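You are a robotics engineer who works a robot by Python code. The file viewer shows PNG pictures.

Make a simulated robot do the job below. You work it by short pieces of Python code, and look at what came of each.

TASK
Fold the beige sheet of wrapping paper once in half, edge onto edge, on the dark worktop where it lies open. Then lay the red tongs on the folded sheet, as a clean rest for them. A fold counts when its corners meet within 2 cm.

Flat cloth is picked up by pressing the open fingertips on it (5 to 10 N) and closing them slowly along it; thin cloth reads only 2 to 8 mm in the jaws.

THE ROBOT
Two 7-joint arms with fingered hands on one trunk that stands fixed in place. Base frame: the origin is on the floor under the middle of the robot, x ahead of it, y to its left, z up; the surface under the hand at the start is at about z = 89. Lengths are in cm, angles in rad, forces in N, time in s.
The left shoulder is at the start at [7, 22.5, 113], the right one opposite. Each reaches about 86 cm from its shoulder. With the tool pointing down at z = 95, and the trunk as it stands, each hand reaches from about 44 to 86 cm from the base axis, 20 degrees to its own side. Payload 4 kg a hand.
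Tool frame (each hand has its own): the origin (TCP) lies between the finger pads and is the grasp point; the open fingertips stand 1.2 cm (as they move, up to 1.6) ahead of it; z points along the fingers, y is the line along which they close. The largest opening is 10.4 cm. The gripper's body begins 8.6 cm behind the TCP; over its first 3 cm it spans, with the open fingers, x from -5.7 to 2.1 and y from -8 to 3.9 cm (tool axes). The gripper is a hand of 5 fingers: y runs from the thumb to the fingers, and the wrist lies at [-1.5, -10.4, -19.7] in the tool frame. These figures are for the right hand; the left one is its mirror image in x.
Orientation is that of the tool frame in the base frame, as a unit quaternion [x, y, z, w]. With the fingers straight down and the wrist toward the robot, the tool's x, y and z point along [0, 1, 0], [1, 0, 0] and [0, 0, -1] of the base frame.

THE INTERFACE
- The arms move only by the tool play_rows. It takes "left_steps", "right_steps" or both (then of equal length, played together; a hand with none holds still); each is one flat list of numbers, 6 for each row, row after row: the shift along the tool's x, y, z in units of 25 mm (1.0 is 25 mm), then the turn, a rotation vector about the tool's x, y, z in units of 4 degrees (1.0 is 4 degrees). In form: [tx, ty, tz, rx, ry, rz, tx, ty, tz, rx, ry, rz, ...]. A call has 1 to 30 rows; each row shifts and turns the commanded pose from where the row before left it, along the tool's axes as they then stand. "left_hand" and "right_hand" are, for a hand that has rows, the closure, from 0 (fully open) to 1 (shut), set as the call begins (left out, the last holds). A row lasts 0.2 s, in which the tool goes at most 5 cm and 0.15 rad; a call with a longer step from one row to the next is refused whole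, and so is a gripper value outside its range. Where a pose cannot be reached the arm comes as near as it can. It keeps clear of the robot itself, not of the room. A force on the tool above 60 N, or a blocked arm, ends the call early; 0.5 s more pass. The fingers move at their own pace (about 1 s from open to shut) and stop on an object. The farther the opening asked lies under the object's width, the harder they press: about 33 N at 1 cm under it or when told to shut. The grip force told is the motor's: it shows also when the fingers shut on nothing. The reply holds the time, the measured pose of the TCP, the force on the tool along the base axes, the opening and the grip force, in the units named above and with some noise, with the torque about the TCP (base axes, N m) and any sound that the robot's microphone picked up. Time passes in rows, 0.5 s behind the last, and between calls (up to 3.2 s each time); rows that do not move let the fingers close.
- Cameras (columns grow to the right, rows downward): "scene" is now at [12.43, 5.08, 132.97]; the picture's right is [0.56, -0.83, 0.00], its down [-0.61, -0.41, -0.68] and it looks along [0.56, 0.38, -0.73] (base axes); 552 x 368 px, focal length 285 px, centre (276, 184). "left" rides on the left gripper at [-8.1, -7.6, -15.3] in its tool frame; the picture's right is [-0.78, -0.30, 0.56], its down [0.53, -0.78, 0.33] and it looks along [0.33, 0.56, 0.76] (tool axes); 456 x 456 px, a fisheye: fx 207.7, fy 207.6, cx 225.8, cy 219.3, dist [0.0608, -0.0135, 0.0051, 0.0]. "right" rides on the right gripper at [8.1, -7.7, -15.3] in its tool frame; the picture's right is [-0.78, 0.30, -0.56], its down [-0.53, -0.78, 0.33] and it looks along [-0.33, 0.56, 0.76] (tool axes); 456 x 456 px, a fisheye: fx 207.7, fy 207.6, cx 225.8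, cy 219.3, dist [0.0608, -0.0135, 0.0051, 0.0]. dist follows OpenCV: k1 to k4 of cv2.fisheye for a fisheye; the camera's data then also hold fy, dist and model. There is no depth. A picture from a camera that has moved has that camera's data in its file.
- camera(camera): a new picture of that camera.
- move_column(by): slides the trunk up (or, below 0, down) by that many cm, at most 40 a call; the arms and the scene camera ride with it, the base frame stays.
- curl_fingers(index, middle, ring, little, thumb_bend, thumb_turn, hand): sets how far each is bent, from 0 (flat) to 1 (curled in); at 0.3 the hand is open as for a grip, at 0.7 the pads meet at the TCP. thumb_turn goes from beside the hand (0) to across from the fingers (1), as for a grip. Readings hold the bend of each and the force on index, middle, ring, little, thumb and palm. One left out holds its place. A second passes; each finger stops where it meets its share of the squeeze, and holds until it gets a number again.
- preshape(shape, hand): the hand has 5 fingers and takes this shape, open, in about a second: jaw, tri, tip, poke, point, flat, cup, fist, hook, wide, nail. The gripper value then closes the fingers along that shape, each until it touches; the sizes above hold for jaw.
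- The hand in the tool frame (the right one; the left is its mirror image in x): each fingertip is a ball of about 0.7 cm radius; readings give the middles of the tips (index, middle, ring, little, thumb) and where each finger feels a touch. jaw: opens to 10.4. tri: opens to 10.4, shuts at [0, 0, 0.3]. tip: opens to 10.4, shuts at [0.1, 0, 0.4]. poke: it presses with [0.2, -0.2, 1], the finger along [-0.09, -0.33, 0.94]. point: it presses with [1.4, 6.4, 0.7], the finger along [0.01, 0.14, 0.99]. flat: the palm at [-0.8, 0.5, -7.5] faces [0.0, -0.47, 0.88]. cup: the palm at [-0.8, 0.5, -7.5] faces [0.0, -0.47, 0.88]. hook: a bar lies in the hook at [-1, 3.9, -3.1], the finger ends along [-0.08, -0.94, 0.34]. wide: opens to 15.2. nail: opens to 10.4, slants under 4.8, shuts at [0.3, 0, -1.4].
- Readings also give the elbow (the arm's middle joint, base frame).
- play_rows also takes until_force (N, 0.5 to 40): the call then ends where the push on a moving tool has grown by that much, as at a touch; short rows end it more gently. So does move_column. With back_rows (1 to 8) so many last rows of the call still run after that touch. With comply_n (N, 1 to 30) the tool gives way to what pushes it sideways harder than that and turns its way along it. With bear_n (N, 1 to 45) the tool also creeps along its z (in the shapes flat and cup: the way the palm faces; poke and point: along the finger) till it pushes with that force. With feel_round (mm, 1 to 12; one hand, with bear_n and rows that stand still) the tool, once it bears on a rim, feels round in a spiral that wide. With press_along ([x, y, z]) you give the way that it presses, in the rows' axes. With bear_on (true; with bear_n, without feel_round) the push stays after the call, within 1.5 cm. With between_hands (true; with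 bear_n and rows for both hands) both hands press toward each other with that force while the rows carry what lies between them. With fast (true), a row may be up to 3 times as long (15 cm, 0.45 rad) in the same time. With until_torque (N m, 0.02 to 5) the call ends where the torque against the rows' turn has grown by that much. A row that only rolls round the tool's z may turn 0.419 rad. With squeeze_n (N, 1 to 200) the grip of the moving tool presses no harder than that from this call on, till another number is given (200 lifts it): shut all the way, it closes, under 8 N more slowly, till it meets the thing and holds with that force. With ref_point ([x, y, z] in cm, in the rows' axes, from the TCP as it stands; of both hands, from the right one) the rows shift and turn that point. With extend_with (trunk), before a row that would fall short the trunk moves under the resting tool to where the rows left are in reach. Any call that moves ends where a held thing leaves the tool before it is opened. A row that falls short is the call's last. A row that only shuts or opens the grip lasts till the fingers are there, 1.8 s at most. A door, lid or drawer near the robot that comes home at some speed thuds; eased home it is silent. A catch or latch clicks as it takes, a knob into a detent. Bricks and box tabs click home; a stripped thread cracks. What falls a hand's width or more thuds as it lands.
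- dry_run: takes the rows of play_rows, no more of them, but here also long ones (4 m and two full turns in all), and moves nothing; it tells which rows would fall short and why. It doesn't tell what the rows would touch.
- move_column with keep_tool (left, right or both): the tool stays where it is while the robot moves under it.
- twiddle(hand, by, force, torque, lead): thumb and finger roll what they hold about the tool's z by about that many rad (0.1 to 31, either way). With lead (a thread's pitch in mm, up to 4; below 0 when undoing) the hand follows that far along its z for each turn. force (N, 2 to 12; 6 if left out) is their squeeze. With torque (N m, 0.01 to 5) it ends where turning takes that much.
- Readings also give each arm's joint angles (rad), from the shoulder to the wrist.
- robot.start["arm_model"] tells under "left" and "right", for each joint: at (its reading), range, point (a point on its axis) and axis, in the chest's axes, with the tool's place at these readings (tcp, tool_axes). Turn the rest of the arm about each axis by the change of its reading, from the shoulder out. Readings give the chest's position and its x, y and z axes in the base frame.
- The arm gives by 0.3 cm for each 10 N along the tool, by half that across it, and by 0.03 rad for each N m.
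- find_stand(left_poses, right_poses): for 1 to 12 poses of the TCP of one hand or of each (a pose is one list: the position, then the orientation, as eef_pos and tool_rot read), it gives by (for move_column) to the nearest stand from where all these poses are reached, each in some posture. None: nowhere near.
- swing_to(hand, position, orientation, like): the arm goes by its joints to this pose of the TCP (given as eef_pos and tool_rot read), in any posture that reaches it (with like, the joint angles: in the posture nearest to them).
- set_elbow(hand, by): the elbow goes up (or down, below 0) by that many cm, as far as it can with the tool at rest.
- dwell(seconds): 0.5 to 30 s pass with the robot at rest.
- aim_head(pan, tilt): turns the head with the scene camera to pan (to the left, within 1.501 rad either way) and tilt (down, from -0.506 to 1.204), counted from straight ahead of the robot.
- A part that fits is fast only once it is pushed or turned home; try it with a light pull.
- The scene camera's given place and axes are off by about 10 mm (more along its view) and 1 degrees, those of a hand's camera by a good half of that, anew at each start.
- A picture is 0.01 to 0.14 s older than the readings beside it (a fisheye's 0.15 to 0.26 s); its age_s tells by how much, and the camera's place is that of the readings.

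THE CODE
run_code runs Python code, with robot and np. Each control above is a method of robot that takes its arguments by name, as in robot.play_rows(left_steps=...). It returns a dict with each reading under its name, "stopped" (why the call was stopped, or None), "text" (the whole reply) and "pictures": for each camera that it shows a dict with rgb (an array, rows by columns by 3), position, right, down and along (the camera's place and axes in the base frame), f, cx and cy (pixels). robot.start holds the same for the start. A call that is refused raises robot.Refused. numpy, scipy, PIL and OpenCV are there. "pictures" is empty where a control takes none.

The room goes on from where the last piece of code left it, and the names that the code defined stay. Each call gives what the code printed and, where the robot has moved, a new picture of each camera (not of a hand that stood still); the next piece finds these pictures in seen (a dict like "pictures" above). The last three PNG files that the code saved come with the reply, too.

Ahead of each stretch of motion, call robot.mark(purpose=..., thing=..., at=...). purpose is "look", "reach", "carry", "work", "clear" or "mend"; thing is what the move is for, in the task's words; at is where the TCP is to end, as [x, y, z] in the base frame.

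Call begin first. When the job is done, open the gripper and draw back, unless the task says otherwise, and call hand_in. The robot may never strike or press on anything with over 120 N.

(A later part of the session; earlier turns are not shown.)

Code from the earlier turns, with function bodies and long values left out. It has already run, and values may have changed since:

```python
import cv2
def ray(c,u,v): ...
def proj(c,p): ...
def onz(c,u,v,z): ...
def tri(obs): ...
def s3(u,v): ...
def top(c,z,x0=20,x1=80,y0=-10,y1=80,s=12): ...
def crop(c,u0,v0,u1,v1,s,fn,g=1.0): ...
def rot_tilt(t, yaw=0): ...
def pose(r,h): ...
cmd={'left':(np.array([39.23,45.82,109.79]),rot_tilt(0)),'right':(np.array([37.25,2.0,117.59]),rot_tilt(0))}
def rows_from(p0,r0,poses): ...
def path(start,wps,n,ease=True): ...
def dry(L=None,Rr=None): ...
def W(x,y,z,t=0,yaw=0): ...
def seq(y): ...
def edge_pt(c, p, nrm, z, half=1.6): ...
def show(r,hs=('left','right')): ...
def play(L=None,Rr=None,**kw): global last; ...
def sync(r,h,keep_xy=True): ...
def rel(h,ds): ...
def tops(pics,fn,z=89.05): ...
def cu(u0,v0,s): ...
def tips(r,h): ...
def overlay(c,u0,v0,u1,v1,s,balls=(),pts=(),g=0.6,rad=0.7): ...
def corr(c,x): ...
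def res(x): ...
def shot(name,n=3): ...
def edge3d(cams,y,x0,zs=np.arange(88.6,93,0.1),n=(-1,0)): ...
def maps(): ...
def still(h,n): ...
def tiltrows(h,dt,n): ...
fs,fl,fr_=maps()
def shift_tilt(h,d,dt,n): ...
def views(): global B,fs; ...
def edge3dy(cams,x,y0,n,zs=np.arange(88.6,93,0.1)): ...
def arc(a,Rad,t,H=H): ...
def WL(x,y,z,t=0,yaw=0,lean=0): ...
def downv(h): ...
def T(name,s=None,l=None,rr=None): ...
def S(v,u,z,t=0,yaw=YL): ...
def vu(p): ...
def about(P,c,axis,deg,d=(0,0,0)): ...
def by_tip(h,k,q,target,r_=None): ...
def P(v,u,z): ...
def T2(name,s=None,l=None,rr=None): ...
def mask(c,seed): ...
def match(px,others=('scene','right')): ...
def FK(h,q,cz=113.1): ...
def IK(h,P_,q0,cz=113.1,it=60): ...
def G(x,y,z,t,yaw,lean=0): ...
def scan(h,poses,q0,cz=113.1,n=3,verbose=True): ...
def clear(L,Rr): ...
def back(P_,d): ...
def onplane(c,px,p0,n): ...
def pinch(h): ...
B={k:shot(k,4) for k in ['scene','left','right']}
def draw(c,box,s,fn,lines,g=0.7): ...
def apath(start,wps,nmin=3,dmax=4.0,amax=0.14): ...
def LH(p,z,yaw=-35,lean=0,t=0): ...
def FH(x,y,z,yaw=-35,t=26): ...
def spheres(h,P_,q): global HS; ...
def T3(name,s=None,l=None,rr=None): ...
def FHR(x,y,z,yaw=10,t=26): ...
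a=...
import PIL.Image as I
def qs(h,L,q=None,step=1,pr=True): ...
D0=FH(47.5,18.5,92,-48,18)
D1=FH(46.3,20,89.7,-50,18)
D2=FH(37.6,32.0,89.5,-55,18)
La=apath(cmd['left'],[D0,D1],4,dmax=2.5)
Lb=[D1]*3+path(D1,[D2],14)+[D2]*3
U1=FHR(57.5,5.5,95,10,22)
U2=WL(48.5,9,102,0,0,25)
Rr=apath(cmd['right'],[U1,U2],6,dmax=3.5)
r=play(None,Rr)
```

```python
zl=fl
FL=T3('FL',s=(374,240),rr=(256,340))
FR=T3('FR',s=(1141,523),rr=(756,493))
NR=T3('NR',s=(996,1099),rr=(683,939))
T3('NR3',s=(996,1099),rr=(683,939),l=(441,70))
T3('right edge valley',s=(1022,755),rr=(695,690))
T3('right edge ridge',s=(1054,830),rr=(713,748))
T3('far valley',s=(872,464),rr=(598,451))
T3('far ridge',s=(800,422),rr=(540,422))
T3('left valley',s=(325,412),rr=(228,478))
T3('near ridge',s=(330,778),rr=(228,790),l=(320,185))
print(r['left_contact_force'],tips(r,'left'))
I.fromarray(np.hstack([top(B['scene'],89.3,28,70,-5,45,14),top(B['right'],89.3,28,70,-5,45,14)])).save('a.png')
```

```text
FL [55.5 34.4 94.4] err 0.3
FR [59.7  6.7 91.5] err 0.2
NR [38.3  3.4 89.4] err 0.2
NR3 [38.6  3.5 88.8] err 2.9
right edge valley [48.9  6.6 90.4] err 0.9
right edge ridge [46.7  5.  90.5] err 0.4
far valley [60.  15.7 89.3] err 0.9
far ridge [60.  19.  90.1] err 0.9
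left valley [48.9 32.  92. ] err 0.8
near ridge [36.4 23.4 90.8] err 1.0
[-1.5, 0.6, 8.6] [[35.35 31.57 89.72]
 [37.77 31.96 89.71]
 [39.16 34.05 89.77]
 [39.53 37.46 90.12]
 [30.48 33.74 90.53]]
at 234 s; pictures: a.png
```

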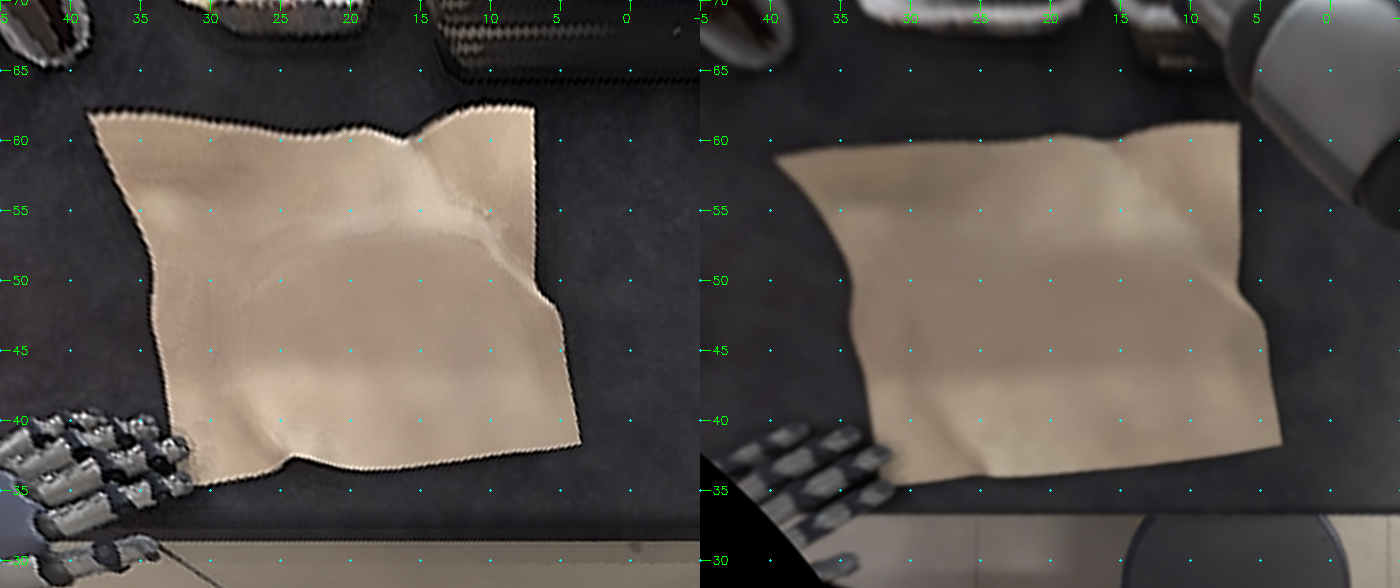

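```python
r=robot.preshape(shape='tip',hand='right')
print(r['right_fingertips'],r['right_grip_width'])
M0=np.array([48.3,19.5,89.0]); V=np.array([0.9945,0.1045,0]); U=np.array([-0.1045,0.9945,0])
print({k:v for k,v in r.items() if k.startswith('right') and 'bend' in k})
RU=WL(0,0,0,0,6,35)[1]
p0,q0=pose(r,'right'); loc=q0.inv().apply(tips(r,'right')-p0); print(np.round(RU.apply(loc),2))
```

```text
[[0.02, 6.01, 0.18], [-0.91, -0.46, -4.5], [-2.48, -0.75, -5.1], [-3.79, -0.92, -5.64], [0.57, -5.42, 0.36]] 9.36
{'right_bend': [0.3, 0.92, 0.93, 0.93, 0.33, 0.92]}
[[ 5.96  0.75 -0.14]
 [-0.11 -3.36  3.16]
 [-0.23 -5.01  2.76]
 [-0.25 -6.4   2.45]
 [-5.46  0.1   0.03]]
at 235 s; pictures: scene, right
```

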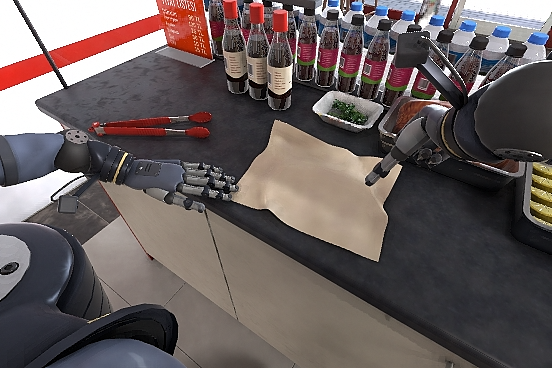

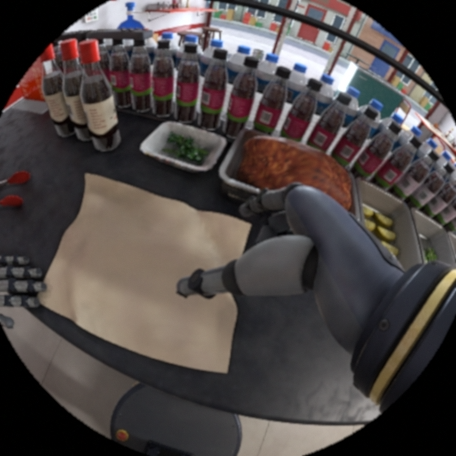

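```python
RU=WL(0,0,0,0,6,32)[1]
C=M0-1.4*U
Ph=(np.array([C[0],C[1],93.6]),RU)
Rr=apath(cmd['right'],[Ph],5,dmax=3.0)
qs('right',Rr,step=3); clear(None,Rr)
r=play(None,Rr,right_hand=0.12,squeeze_n=60); show(r,['right'])
print(tips(r,'right'))
views()
```

```text
[ 1.91  0.32 -1.72  1.97 -2.03  1.11 -1.16] 0.0 0.55
   [ 1.79  0.2  -1.75  1.87 -2.19  1.02 -1.09] 0.0 0.6
   [ 1.73  0.14 -1.77  1.81 -2.26  0.96 -1.07] 0.0 0.54
gap between the arms: [24.0, 22.2, 20.1, 18.0, 16.4, 15.4] 
lowest non-tip part: 87.4
t 237.0 stopped None
right pos [48.45 17.9  93.55] cmd [48.45 18.11 93.6 ] roterr deg [ 0.08 -0.11  0.29] F [-0.8, -0.5, -0.5] M [0.0, 0.0, -0.01] w 8.97 gf 0.0
   ff [0.0, 0.0, 0.0, 0.1, 0.0, 0.0] tips [[-0.01, 5.38, 0.42], [-0.88, -0.28, -4.67], [-2.51, -0.72, -5.54], [-3.65, -0.8, -6.19], [0.09, -5.37, 0.29]] elbow [39.7, -25.05, 115.9]
[[53.77 18.7  93.2 ]
 [48.52 14.66 97.04]
 [48.28 12.78 96.91]
 [48.35 11.47 96.86]
 [43.09 17.54 93.34]]
at 237 s; pictures: scene, right, a.png, b.png, c.png
```

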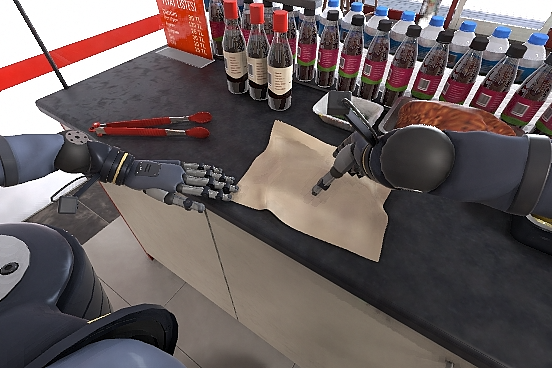

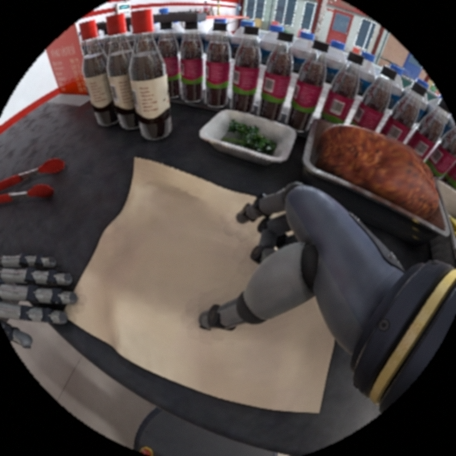

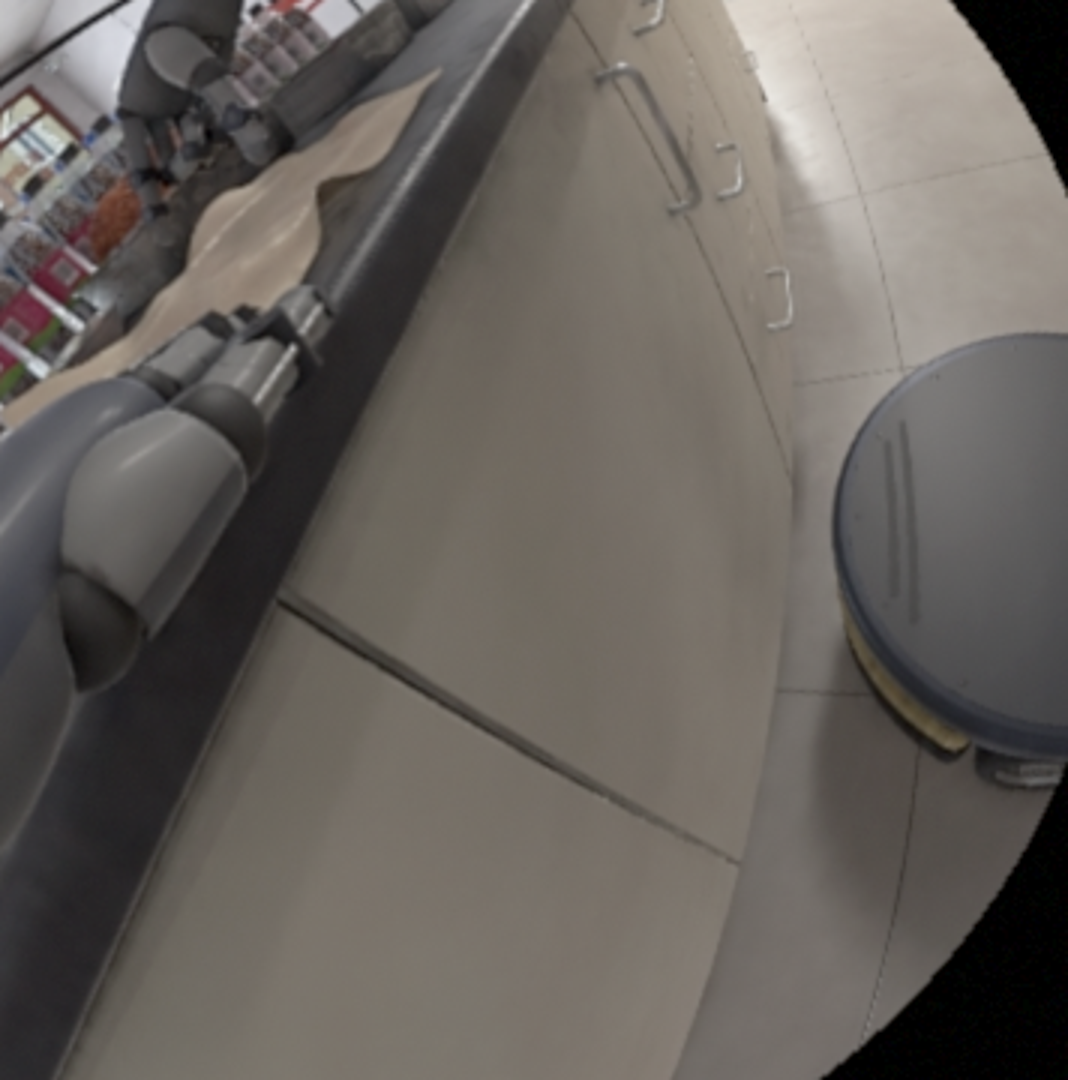

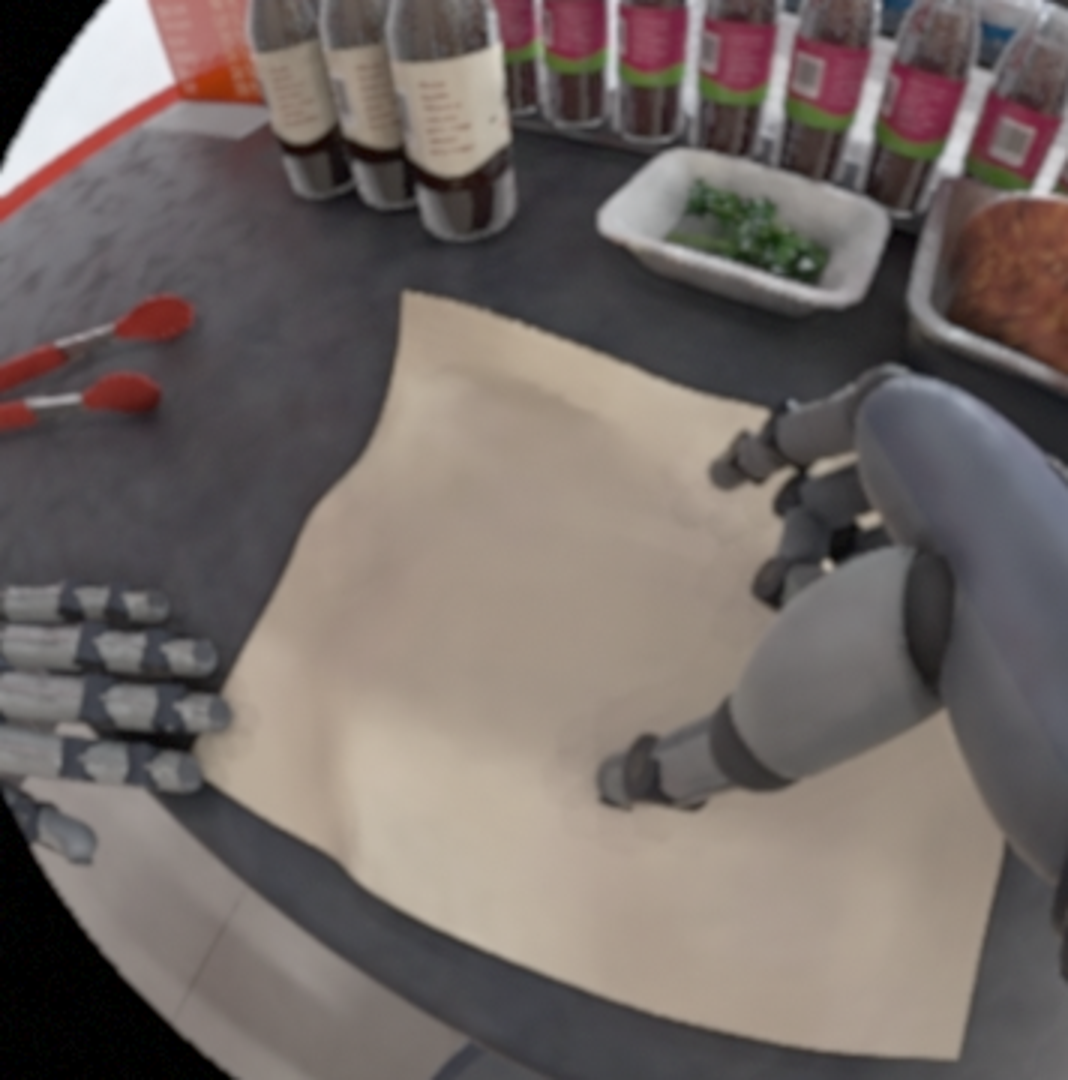

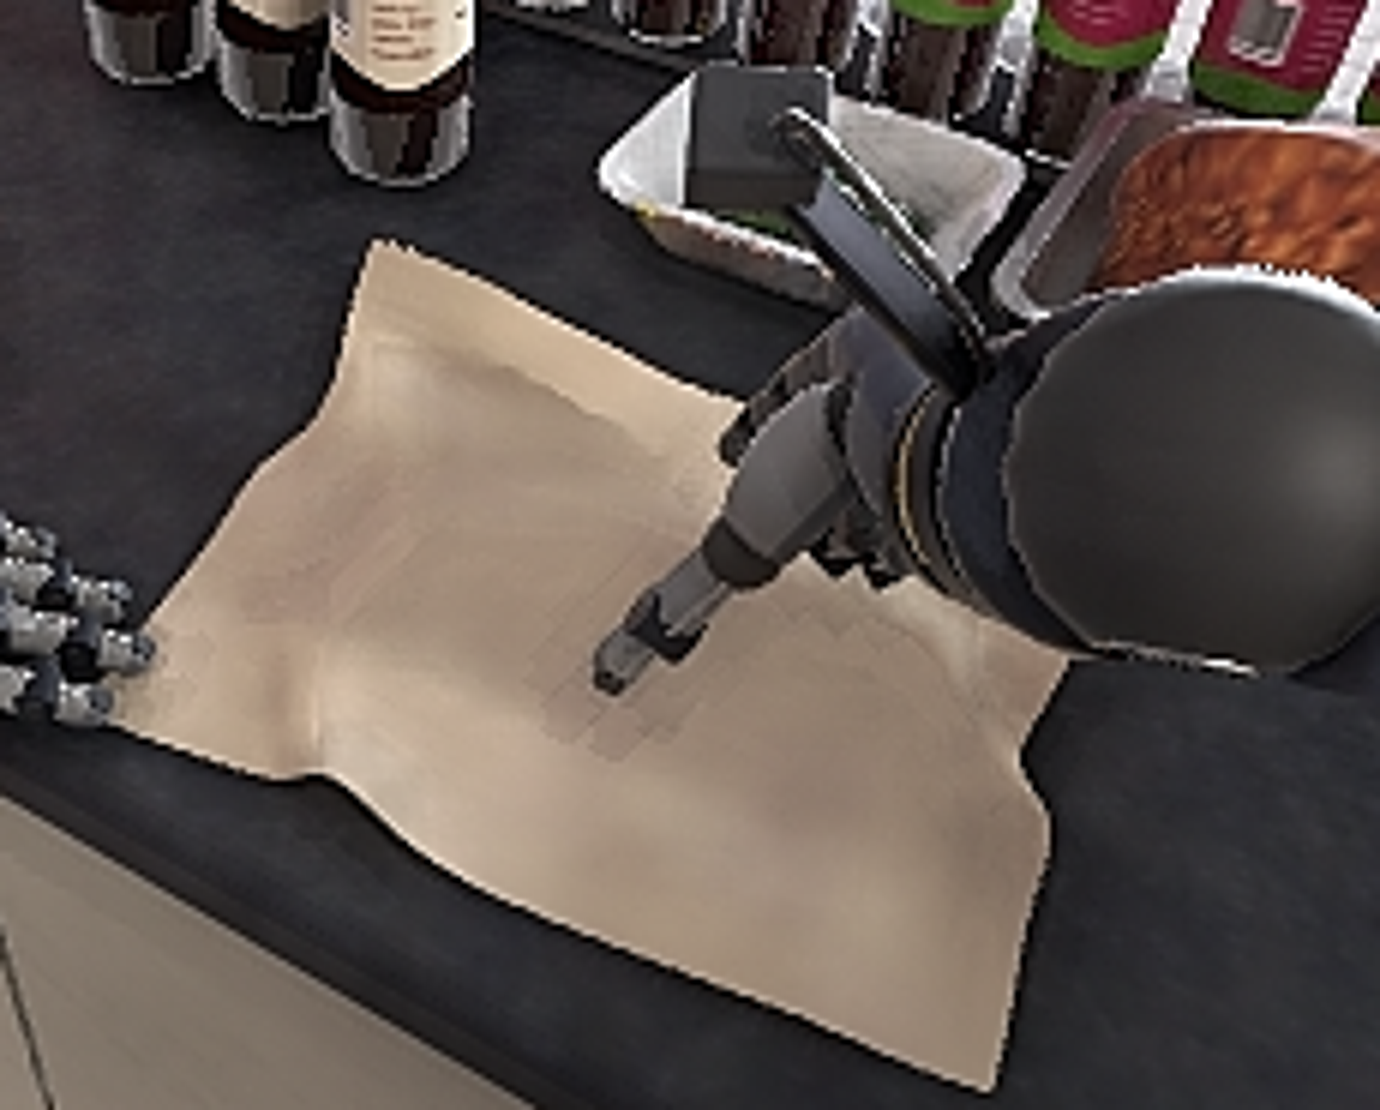

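```python
Pd=about((cmd['right'][0]+[0,0,-3.35],cmd['right'][1]),C+[0,0,1],V*0+U,-0.6)
Rr=path(cmd['right'],[Pd],6)
r=play(None,Rr); print(r['stopped'],r['right_contact_force'],tips(r,'right')[[0,4]])
r=play(None,[cmd['right']]*8,right_hand=0.0,bear_n=15,bear_on=True,press_along=[float(x) for x in cmd['right'][1].inv().apply([0,0,-1])])
show(r,['right']); tp=tips(r,'right'); print(tp,(tp-M0)@U)
views()
```

```text
None [-0.5, -0.3, 1.2] [[53.74 18.91 89.87]
 [43.05 17.75 89.89]]
t 241.7 stopped None
right pos [48.38 18.29 89.87] cmd [48.44 18.11 90.25] roterr deg [0.43 0.45 0.19] F [1.5, 2.7, 14.0] M [-0.04, 0.41, -0.06] w 10.1 gf 0.1
   ff [0.2, 0.0, 0.1, 0.1, 1.0, 0.1] tips [[0.03, 5.84, 0.22], [-0.88, -0.28, -4.67], [-2.51, -0.72, -5.54], [-3.65, -0.8, -6.19], [0.03, -5.94, 0.22]] elbow [39.9, -24.82, 113.09]
[[54.17 19.06 89.72]
 [48.44 15.03 93.34]
 [48.2  13.15 93.19]
 [48.26 11.84 93.13]
 [42.46 17.79 89.68]] [-1.05 -4.46 -6.31 -7.62 -1.09]
at 242 s; pictures: scene, right, a.png, b.png, c.png
```

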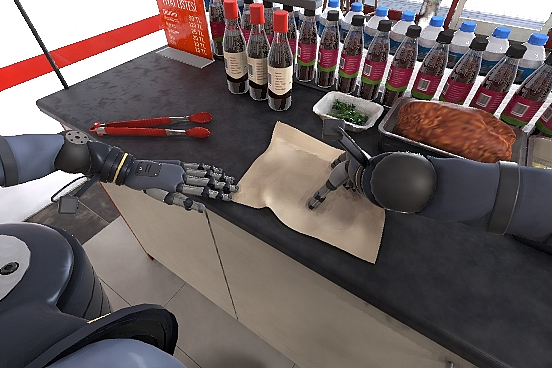

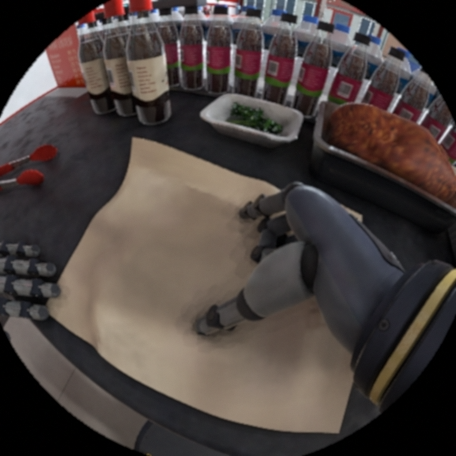

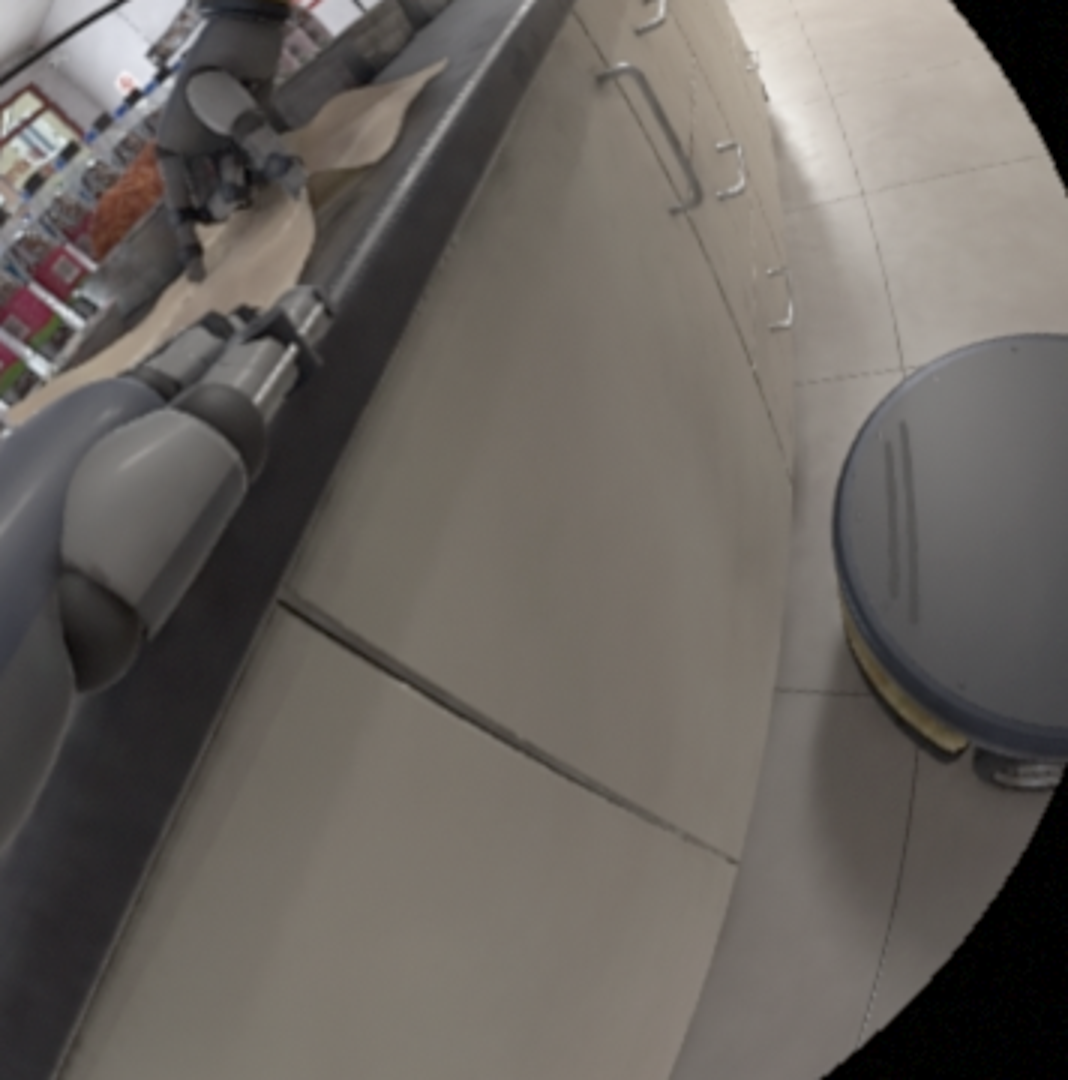

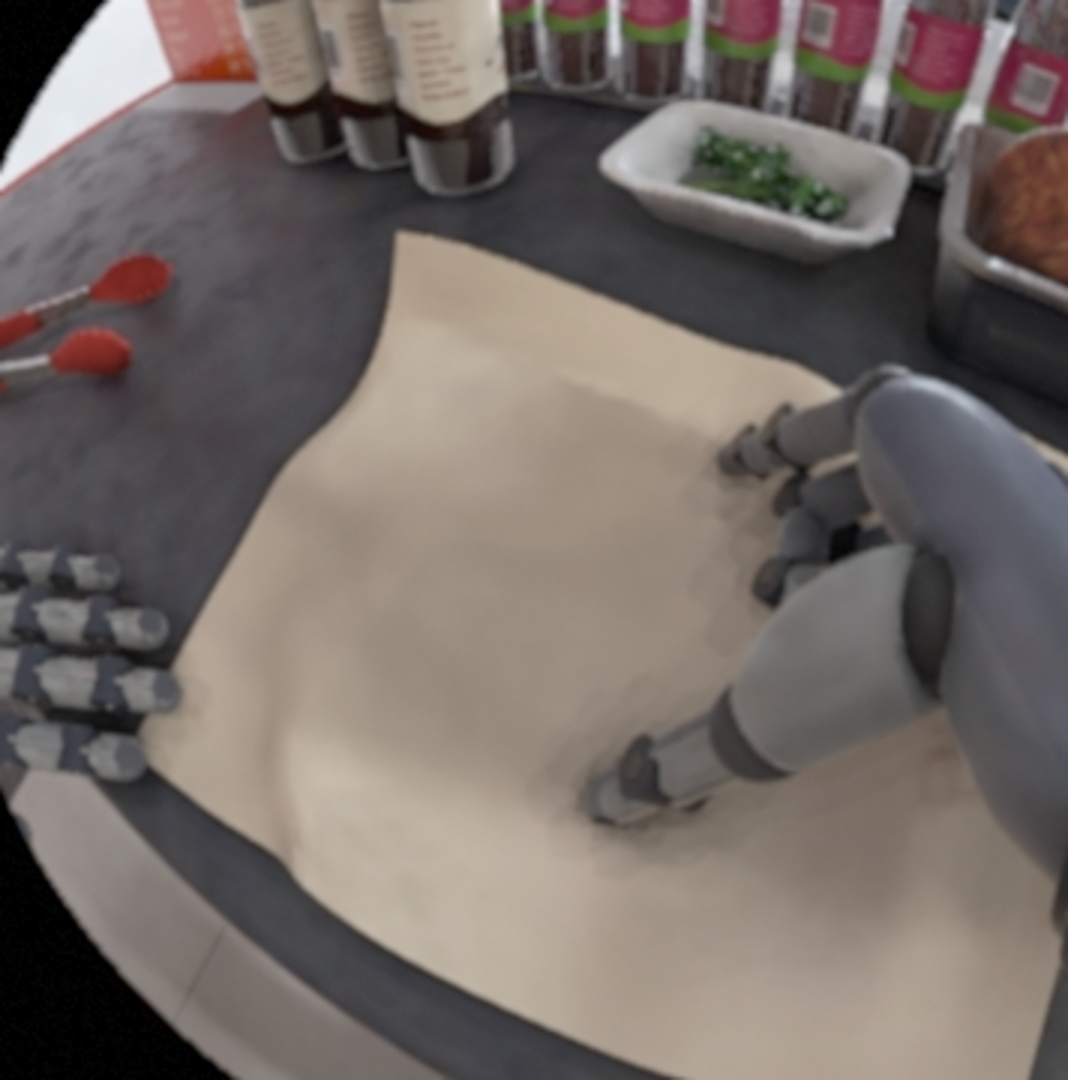

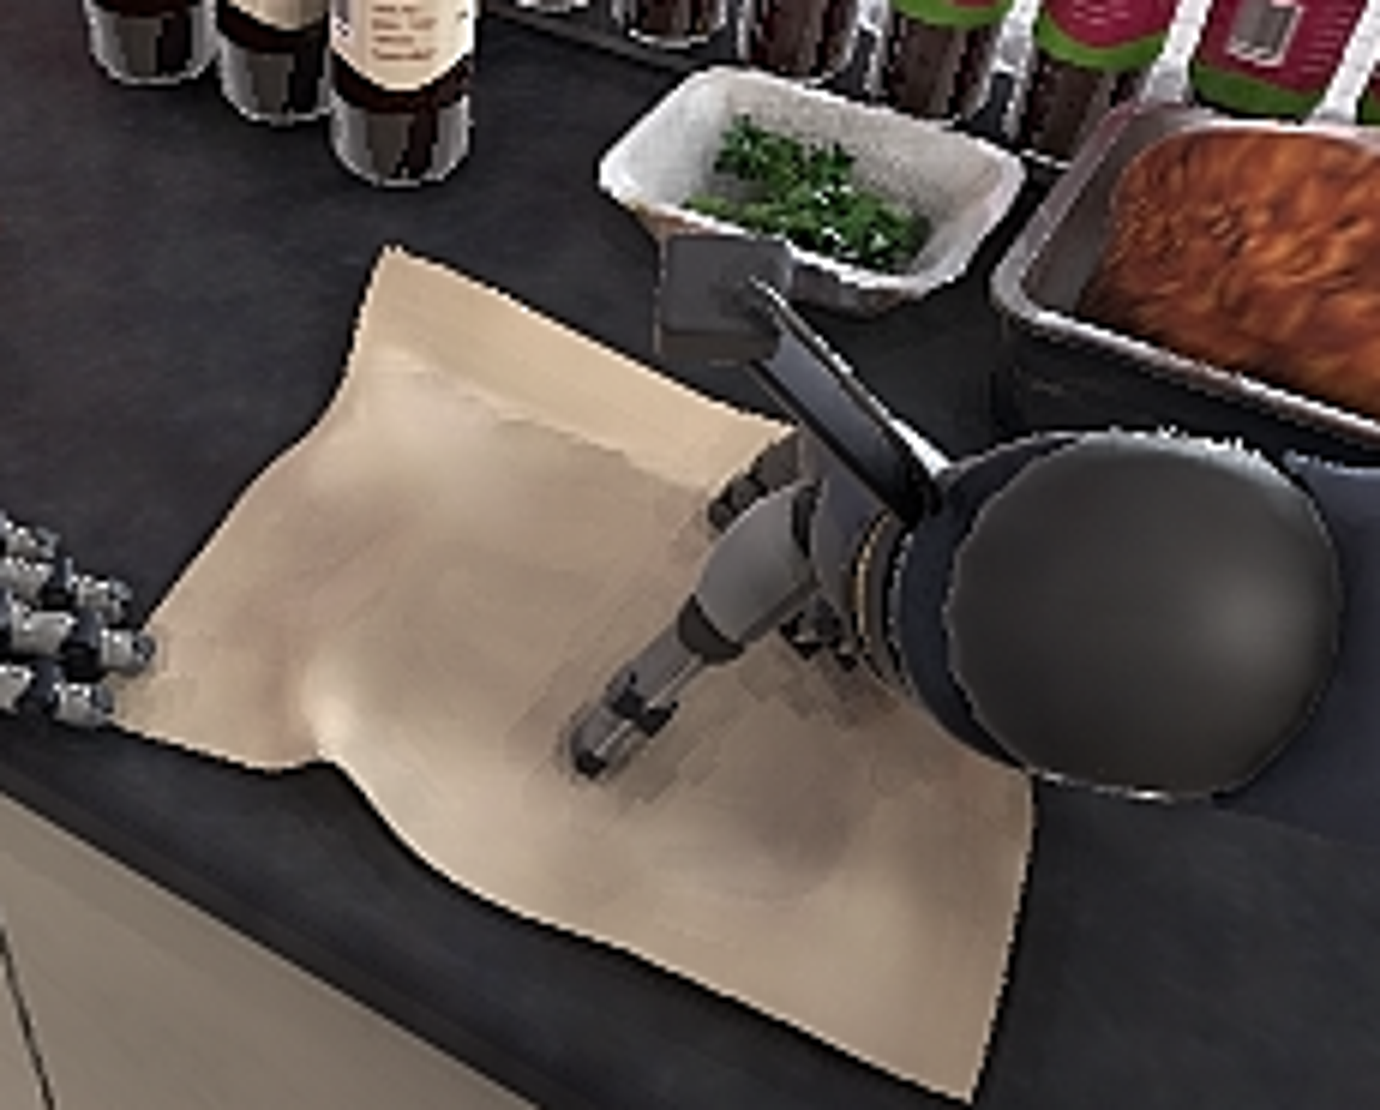

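```python
cmd['left']=(pose(r,'left')[0]+[0,0,-0.5],cmd['left'][1])
A1=FH(37.8,34.5,95,-55,15); A2=FH(43.5,38,96,-62,10)
L=apath(cmd['left'],[A1,A2],6,dmax=3.0)
qs('left',L,step=3); print(dry(L)[:300])
robot.mark(purpose='reach',thing='wrapping paper',at=[float(v) for v in A2[0]])
r=play(L); show(r)
cmd['left']=(pose(r,'left')[0],cmd['left'][1]); print(tips(r,'left'))
views()
```

```text
[ 1.39  2.01 -1.78  2.06  2.51 -0.82 -1.51] 0.0 0.35
   [ 1.36  2.03 -1.53  2.01  2.46 -1.02 -1.33] 0.0 0.4
   [ 1.35  1.79 -1.41  1.73  2.4  -1.21 -1.31] 0.0 0.47
   [ 1.35  1.79 -1.41  1.73  2.4  -1.21 -1.31] 0.0 0.47
every row is in reach
left fingertips at the last pose, as now bent (base frame): [[40.9, 37.6, 96.8], [43.4, 37.7, 96.6], [45.0, 39.6, 96.8], [45.8, 42.8, 97.6], [36.4, 40.1, 98.4]]
t 244.5 stopped None
left pos [37.73 46.29 92.67] cmd [37.99 46.02 92.89] roterr deg [-0.13 -0.14 -0.01] F [-0.1, 0.3, 0.6] M [0.03, 0.0, 0.0] w 9.6 gf 0.1
   ff [0.1, 0.1, 0.0, 0.0, 0.1, 0.0] tips [[-1.24, 9.61, -2.36], [1.01, 10.64, -2.01], [3.3, 9.75, -2.36], [5.56, 7.43, -3.56], [-4.0, 5.6, -4.69]] elbow [1.7, 54.97, 112.56]
right pos [48.58 18.26 89.67] cmd [48.44 18.11 90.25] roterr deg [ 0.31 -0.27  0.33] F [1.1, 0.0, 14.6] M [0.02, 0.26, 0.17] w 9.7 gf 0.1
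   ff [0.7, 0.1, 0.0, 0.0, 2.1, 0.0] tips [[0.09, 5.92, 0.25], [-0.88, -0.28, -4.67], [-2.51, -0.72, -5.54], [-3.65, -0.8, -6.19], [0.29, -6.13, 0.0]] elbow [40.05, -24.89, 112.84]
[[40.88 37.72 96.69]
 [43.37 37.83 96.53]
 [44.95 39.73 96.72]
 [45.77 43.   97.49]
 [36.39 40.27 98.27]]
at 247 s; pictures: scene, right, left, a.png, b.png, c.png
```

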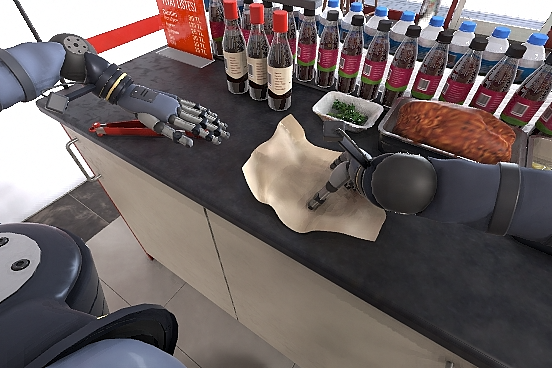

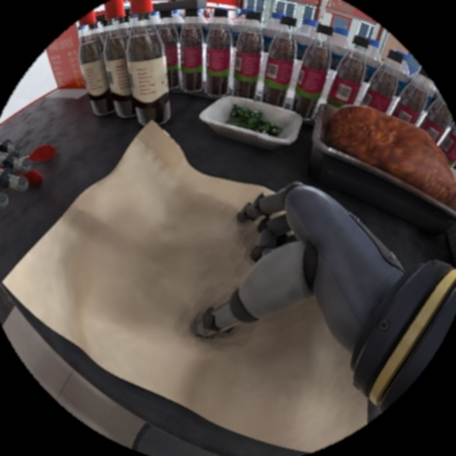

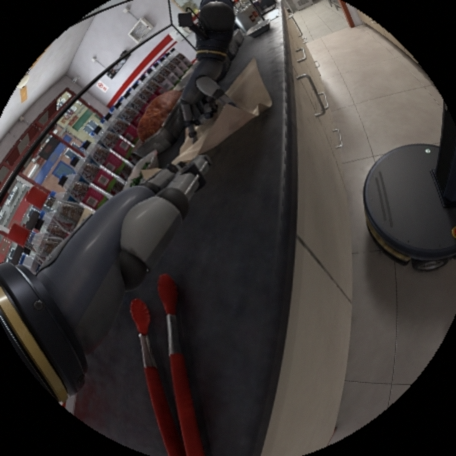

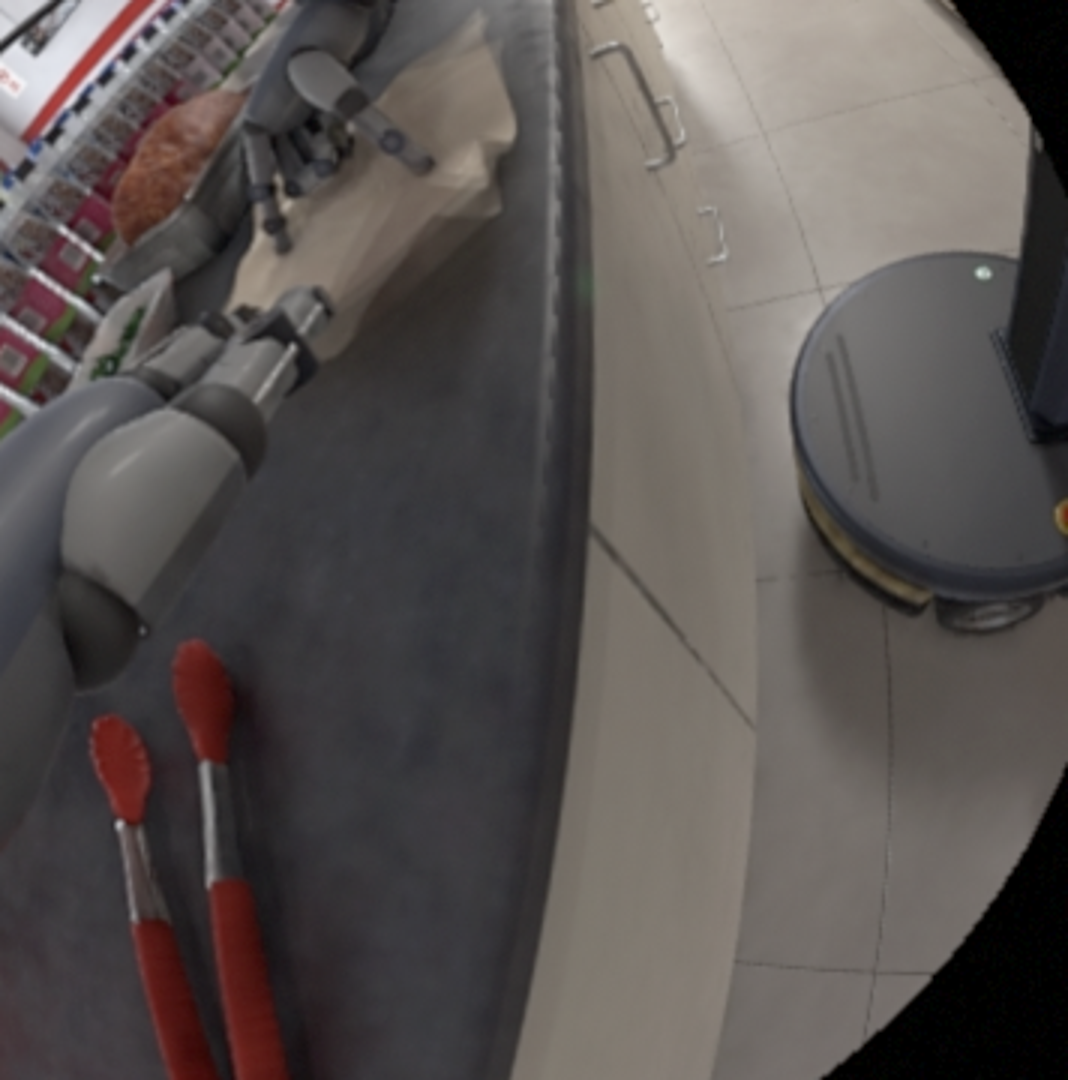

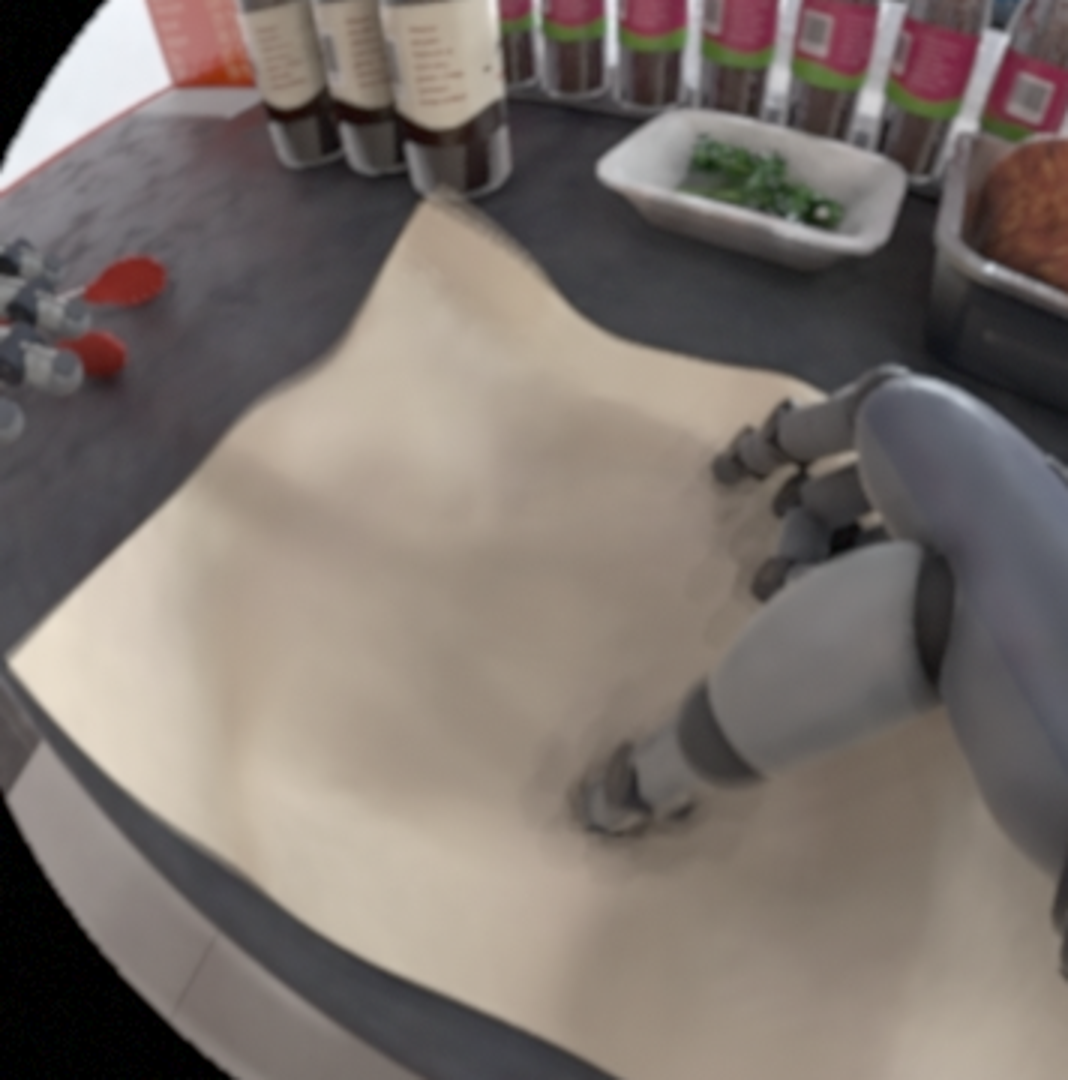

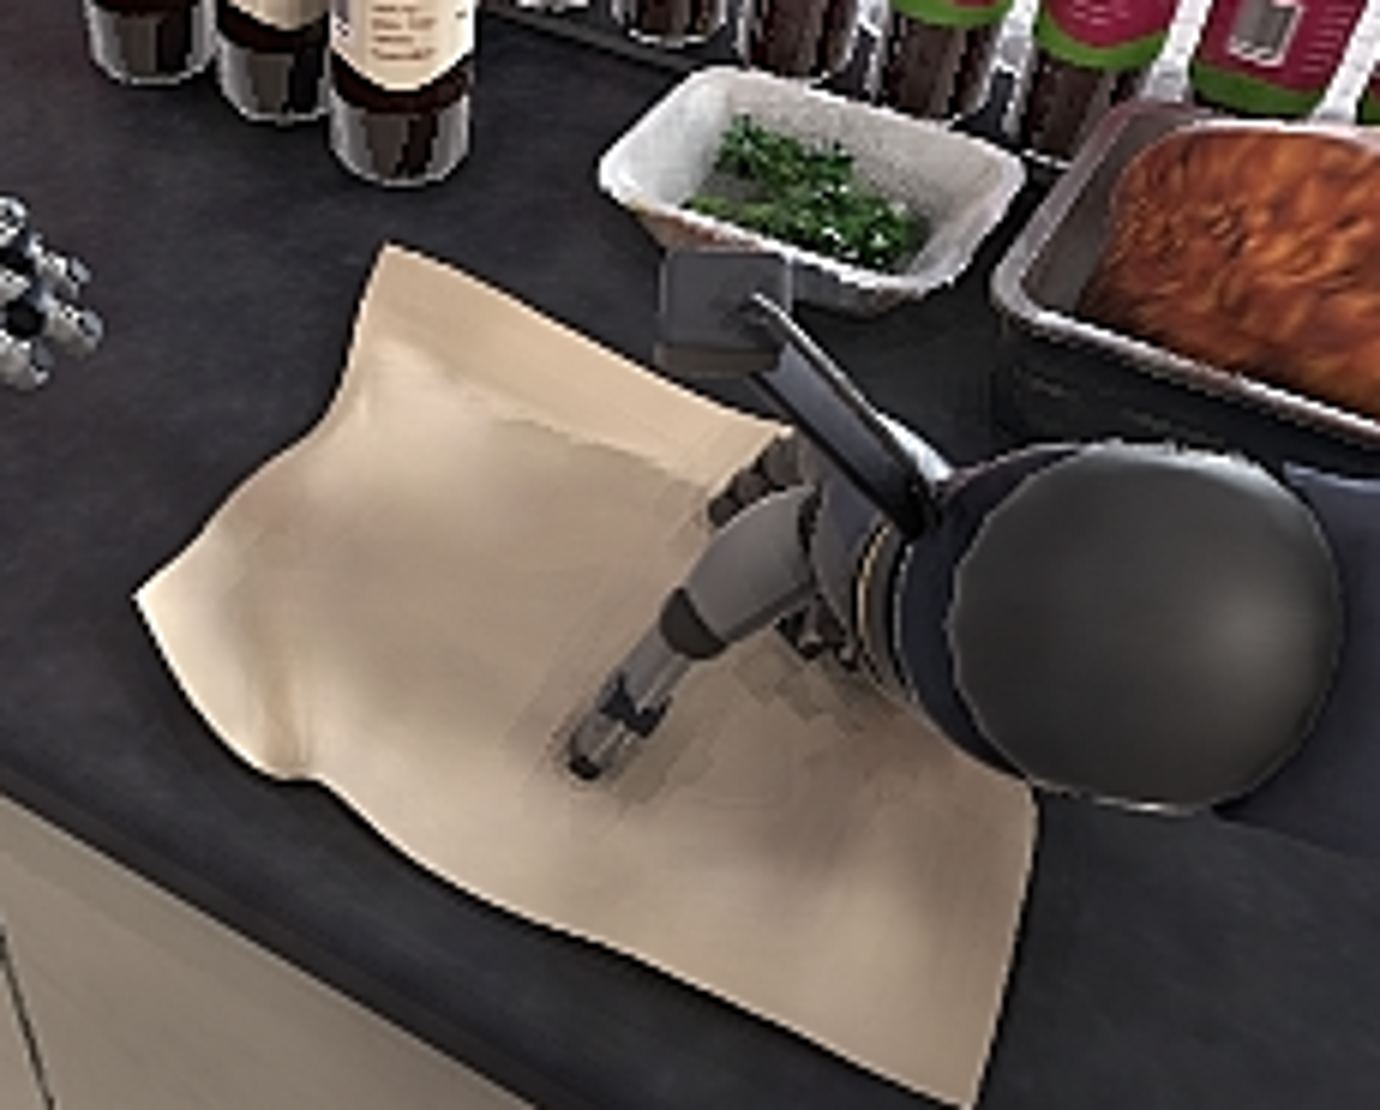

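```python
ims=[]
for i in range(3):
    a=robot.camera(camera='scene'); b=robot.camera(camera='right')
    print(a['t'],b['t'])
    sa=a['pictures']['scene']['rgb'][100:270,220:420]; sb=b['pictures']['right']['rgb'][90:456,0:400]
    ims.append(np.hstack([cv2.resize(sa,(480,408),interpolation=cv2.INTER_CUBIC),cv2.resize(sb,(446,408),interpolation=cv2.INTER_CUBIC)]))
I.fromarray(np.vstack(ims)).save('a.png')
print(a['right_contact_force'],a['right_fingertips'])
```

```text
Traceback (most recent call last):
  File "code114", line 5, in <module>
    print(a['t'],b['t'])
          ~^^^^^
KeyError: 't'
at 250 s; pictures: none, as the robot has not moved
```

```python
print(a.keys(), a['text'][:300])
ims=[]
for i in range(3):
    a=robot.camera(camera='scene'); b=robot.camera(camera='right')
    sa=a['pictures']['scene']['rgb'][100:270,220:420]; sb=b['pictures']['right']['rgb'][90:456,0:400]
    ims.append(np.hstack([cv2.resize(sa,(480,408),interpolation=cv2.INTER_CUBIC),cv2.resize(sb,(446,408),interpolation=cv2.INTER_CUBIC)]))
I.fromarray(np.vstack(ims)).save('a.png')
```

```text
dict_keys(['stopped', 'text', 'taken', 'pictures']) taken
at 254 s; pictures: a.png
```

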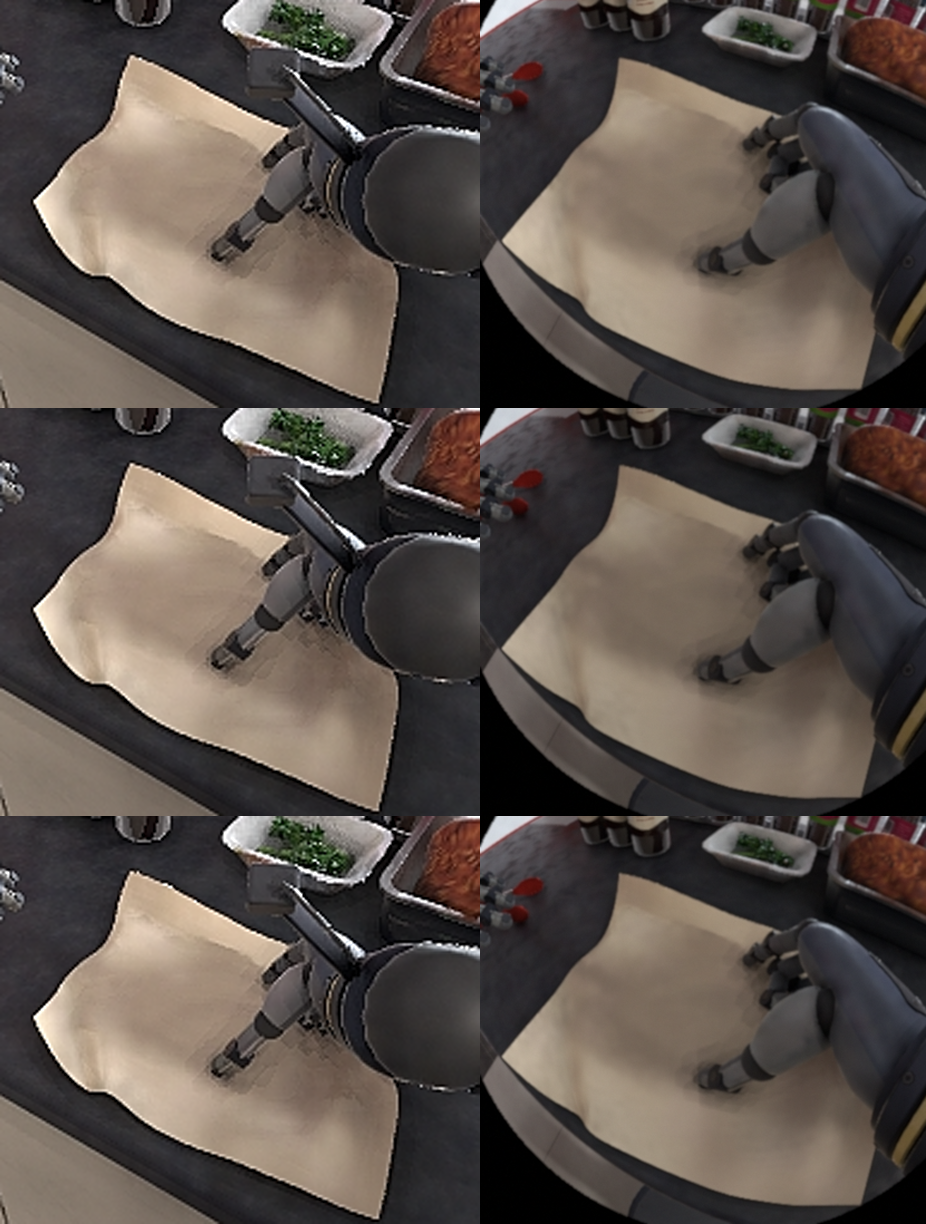

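```python
views()
r=robot.dwell(seconds=0.5); show(r,['right']); tp=tips(r,'right'); print(tp,(tp-M0)@U)
```

```text
t 260.3 stopped None
right pos [48.57 18.08 90.04] cmd [48.44 18.11 90.25] roterr deg [ 0.29 -0.4   0.2 ] F [-0.3, 0.4, 15.7] M [-0.03, 0.15, -0.04] w 8.56 gf 0.1
   ff [5.4, 0.1, 0.0, 0.1, 8.5, 0.1] tips [[-0.01, 5.07, 0.43], [-0.88, -0.28, -4.67], [-2.51, -0.72, -5.54], [-3.65, -0.8, -6.19], [0.19, -5.91, 0.04]] elbow [39.85, -24.86, 113.03]
[[53.59 18.85 89.76]
 [48.58 14.83 93.51]
 [48.34 12.95 93.37]
 [48.41 11.63 93.31]
 [42.67 17.62 90.  ]] [-1.2  -4.68 -6.52 -7.83 -1.28]
at 260 s; pictures: scene, right, a.png, b.png, c.png
```

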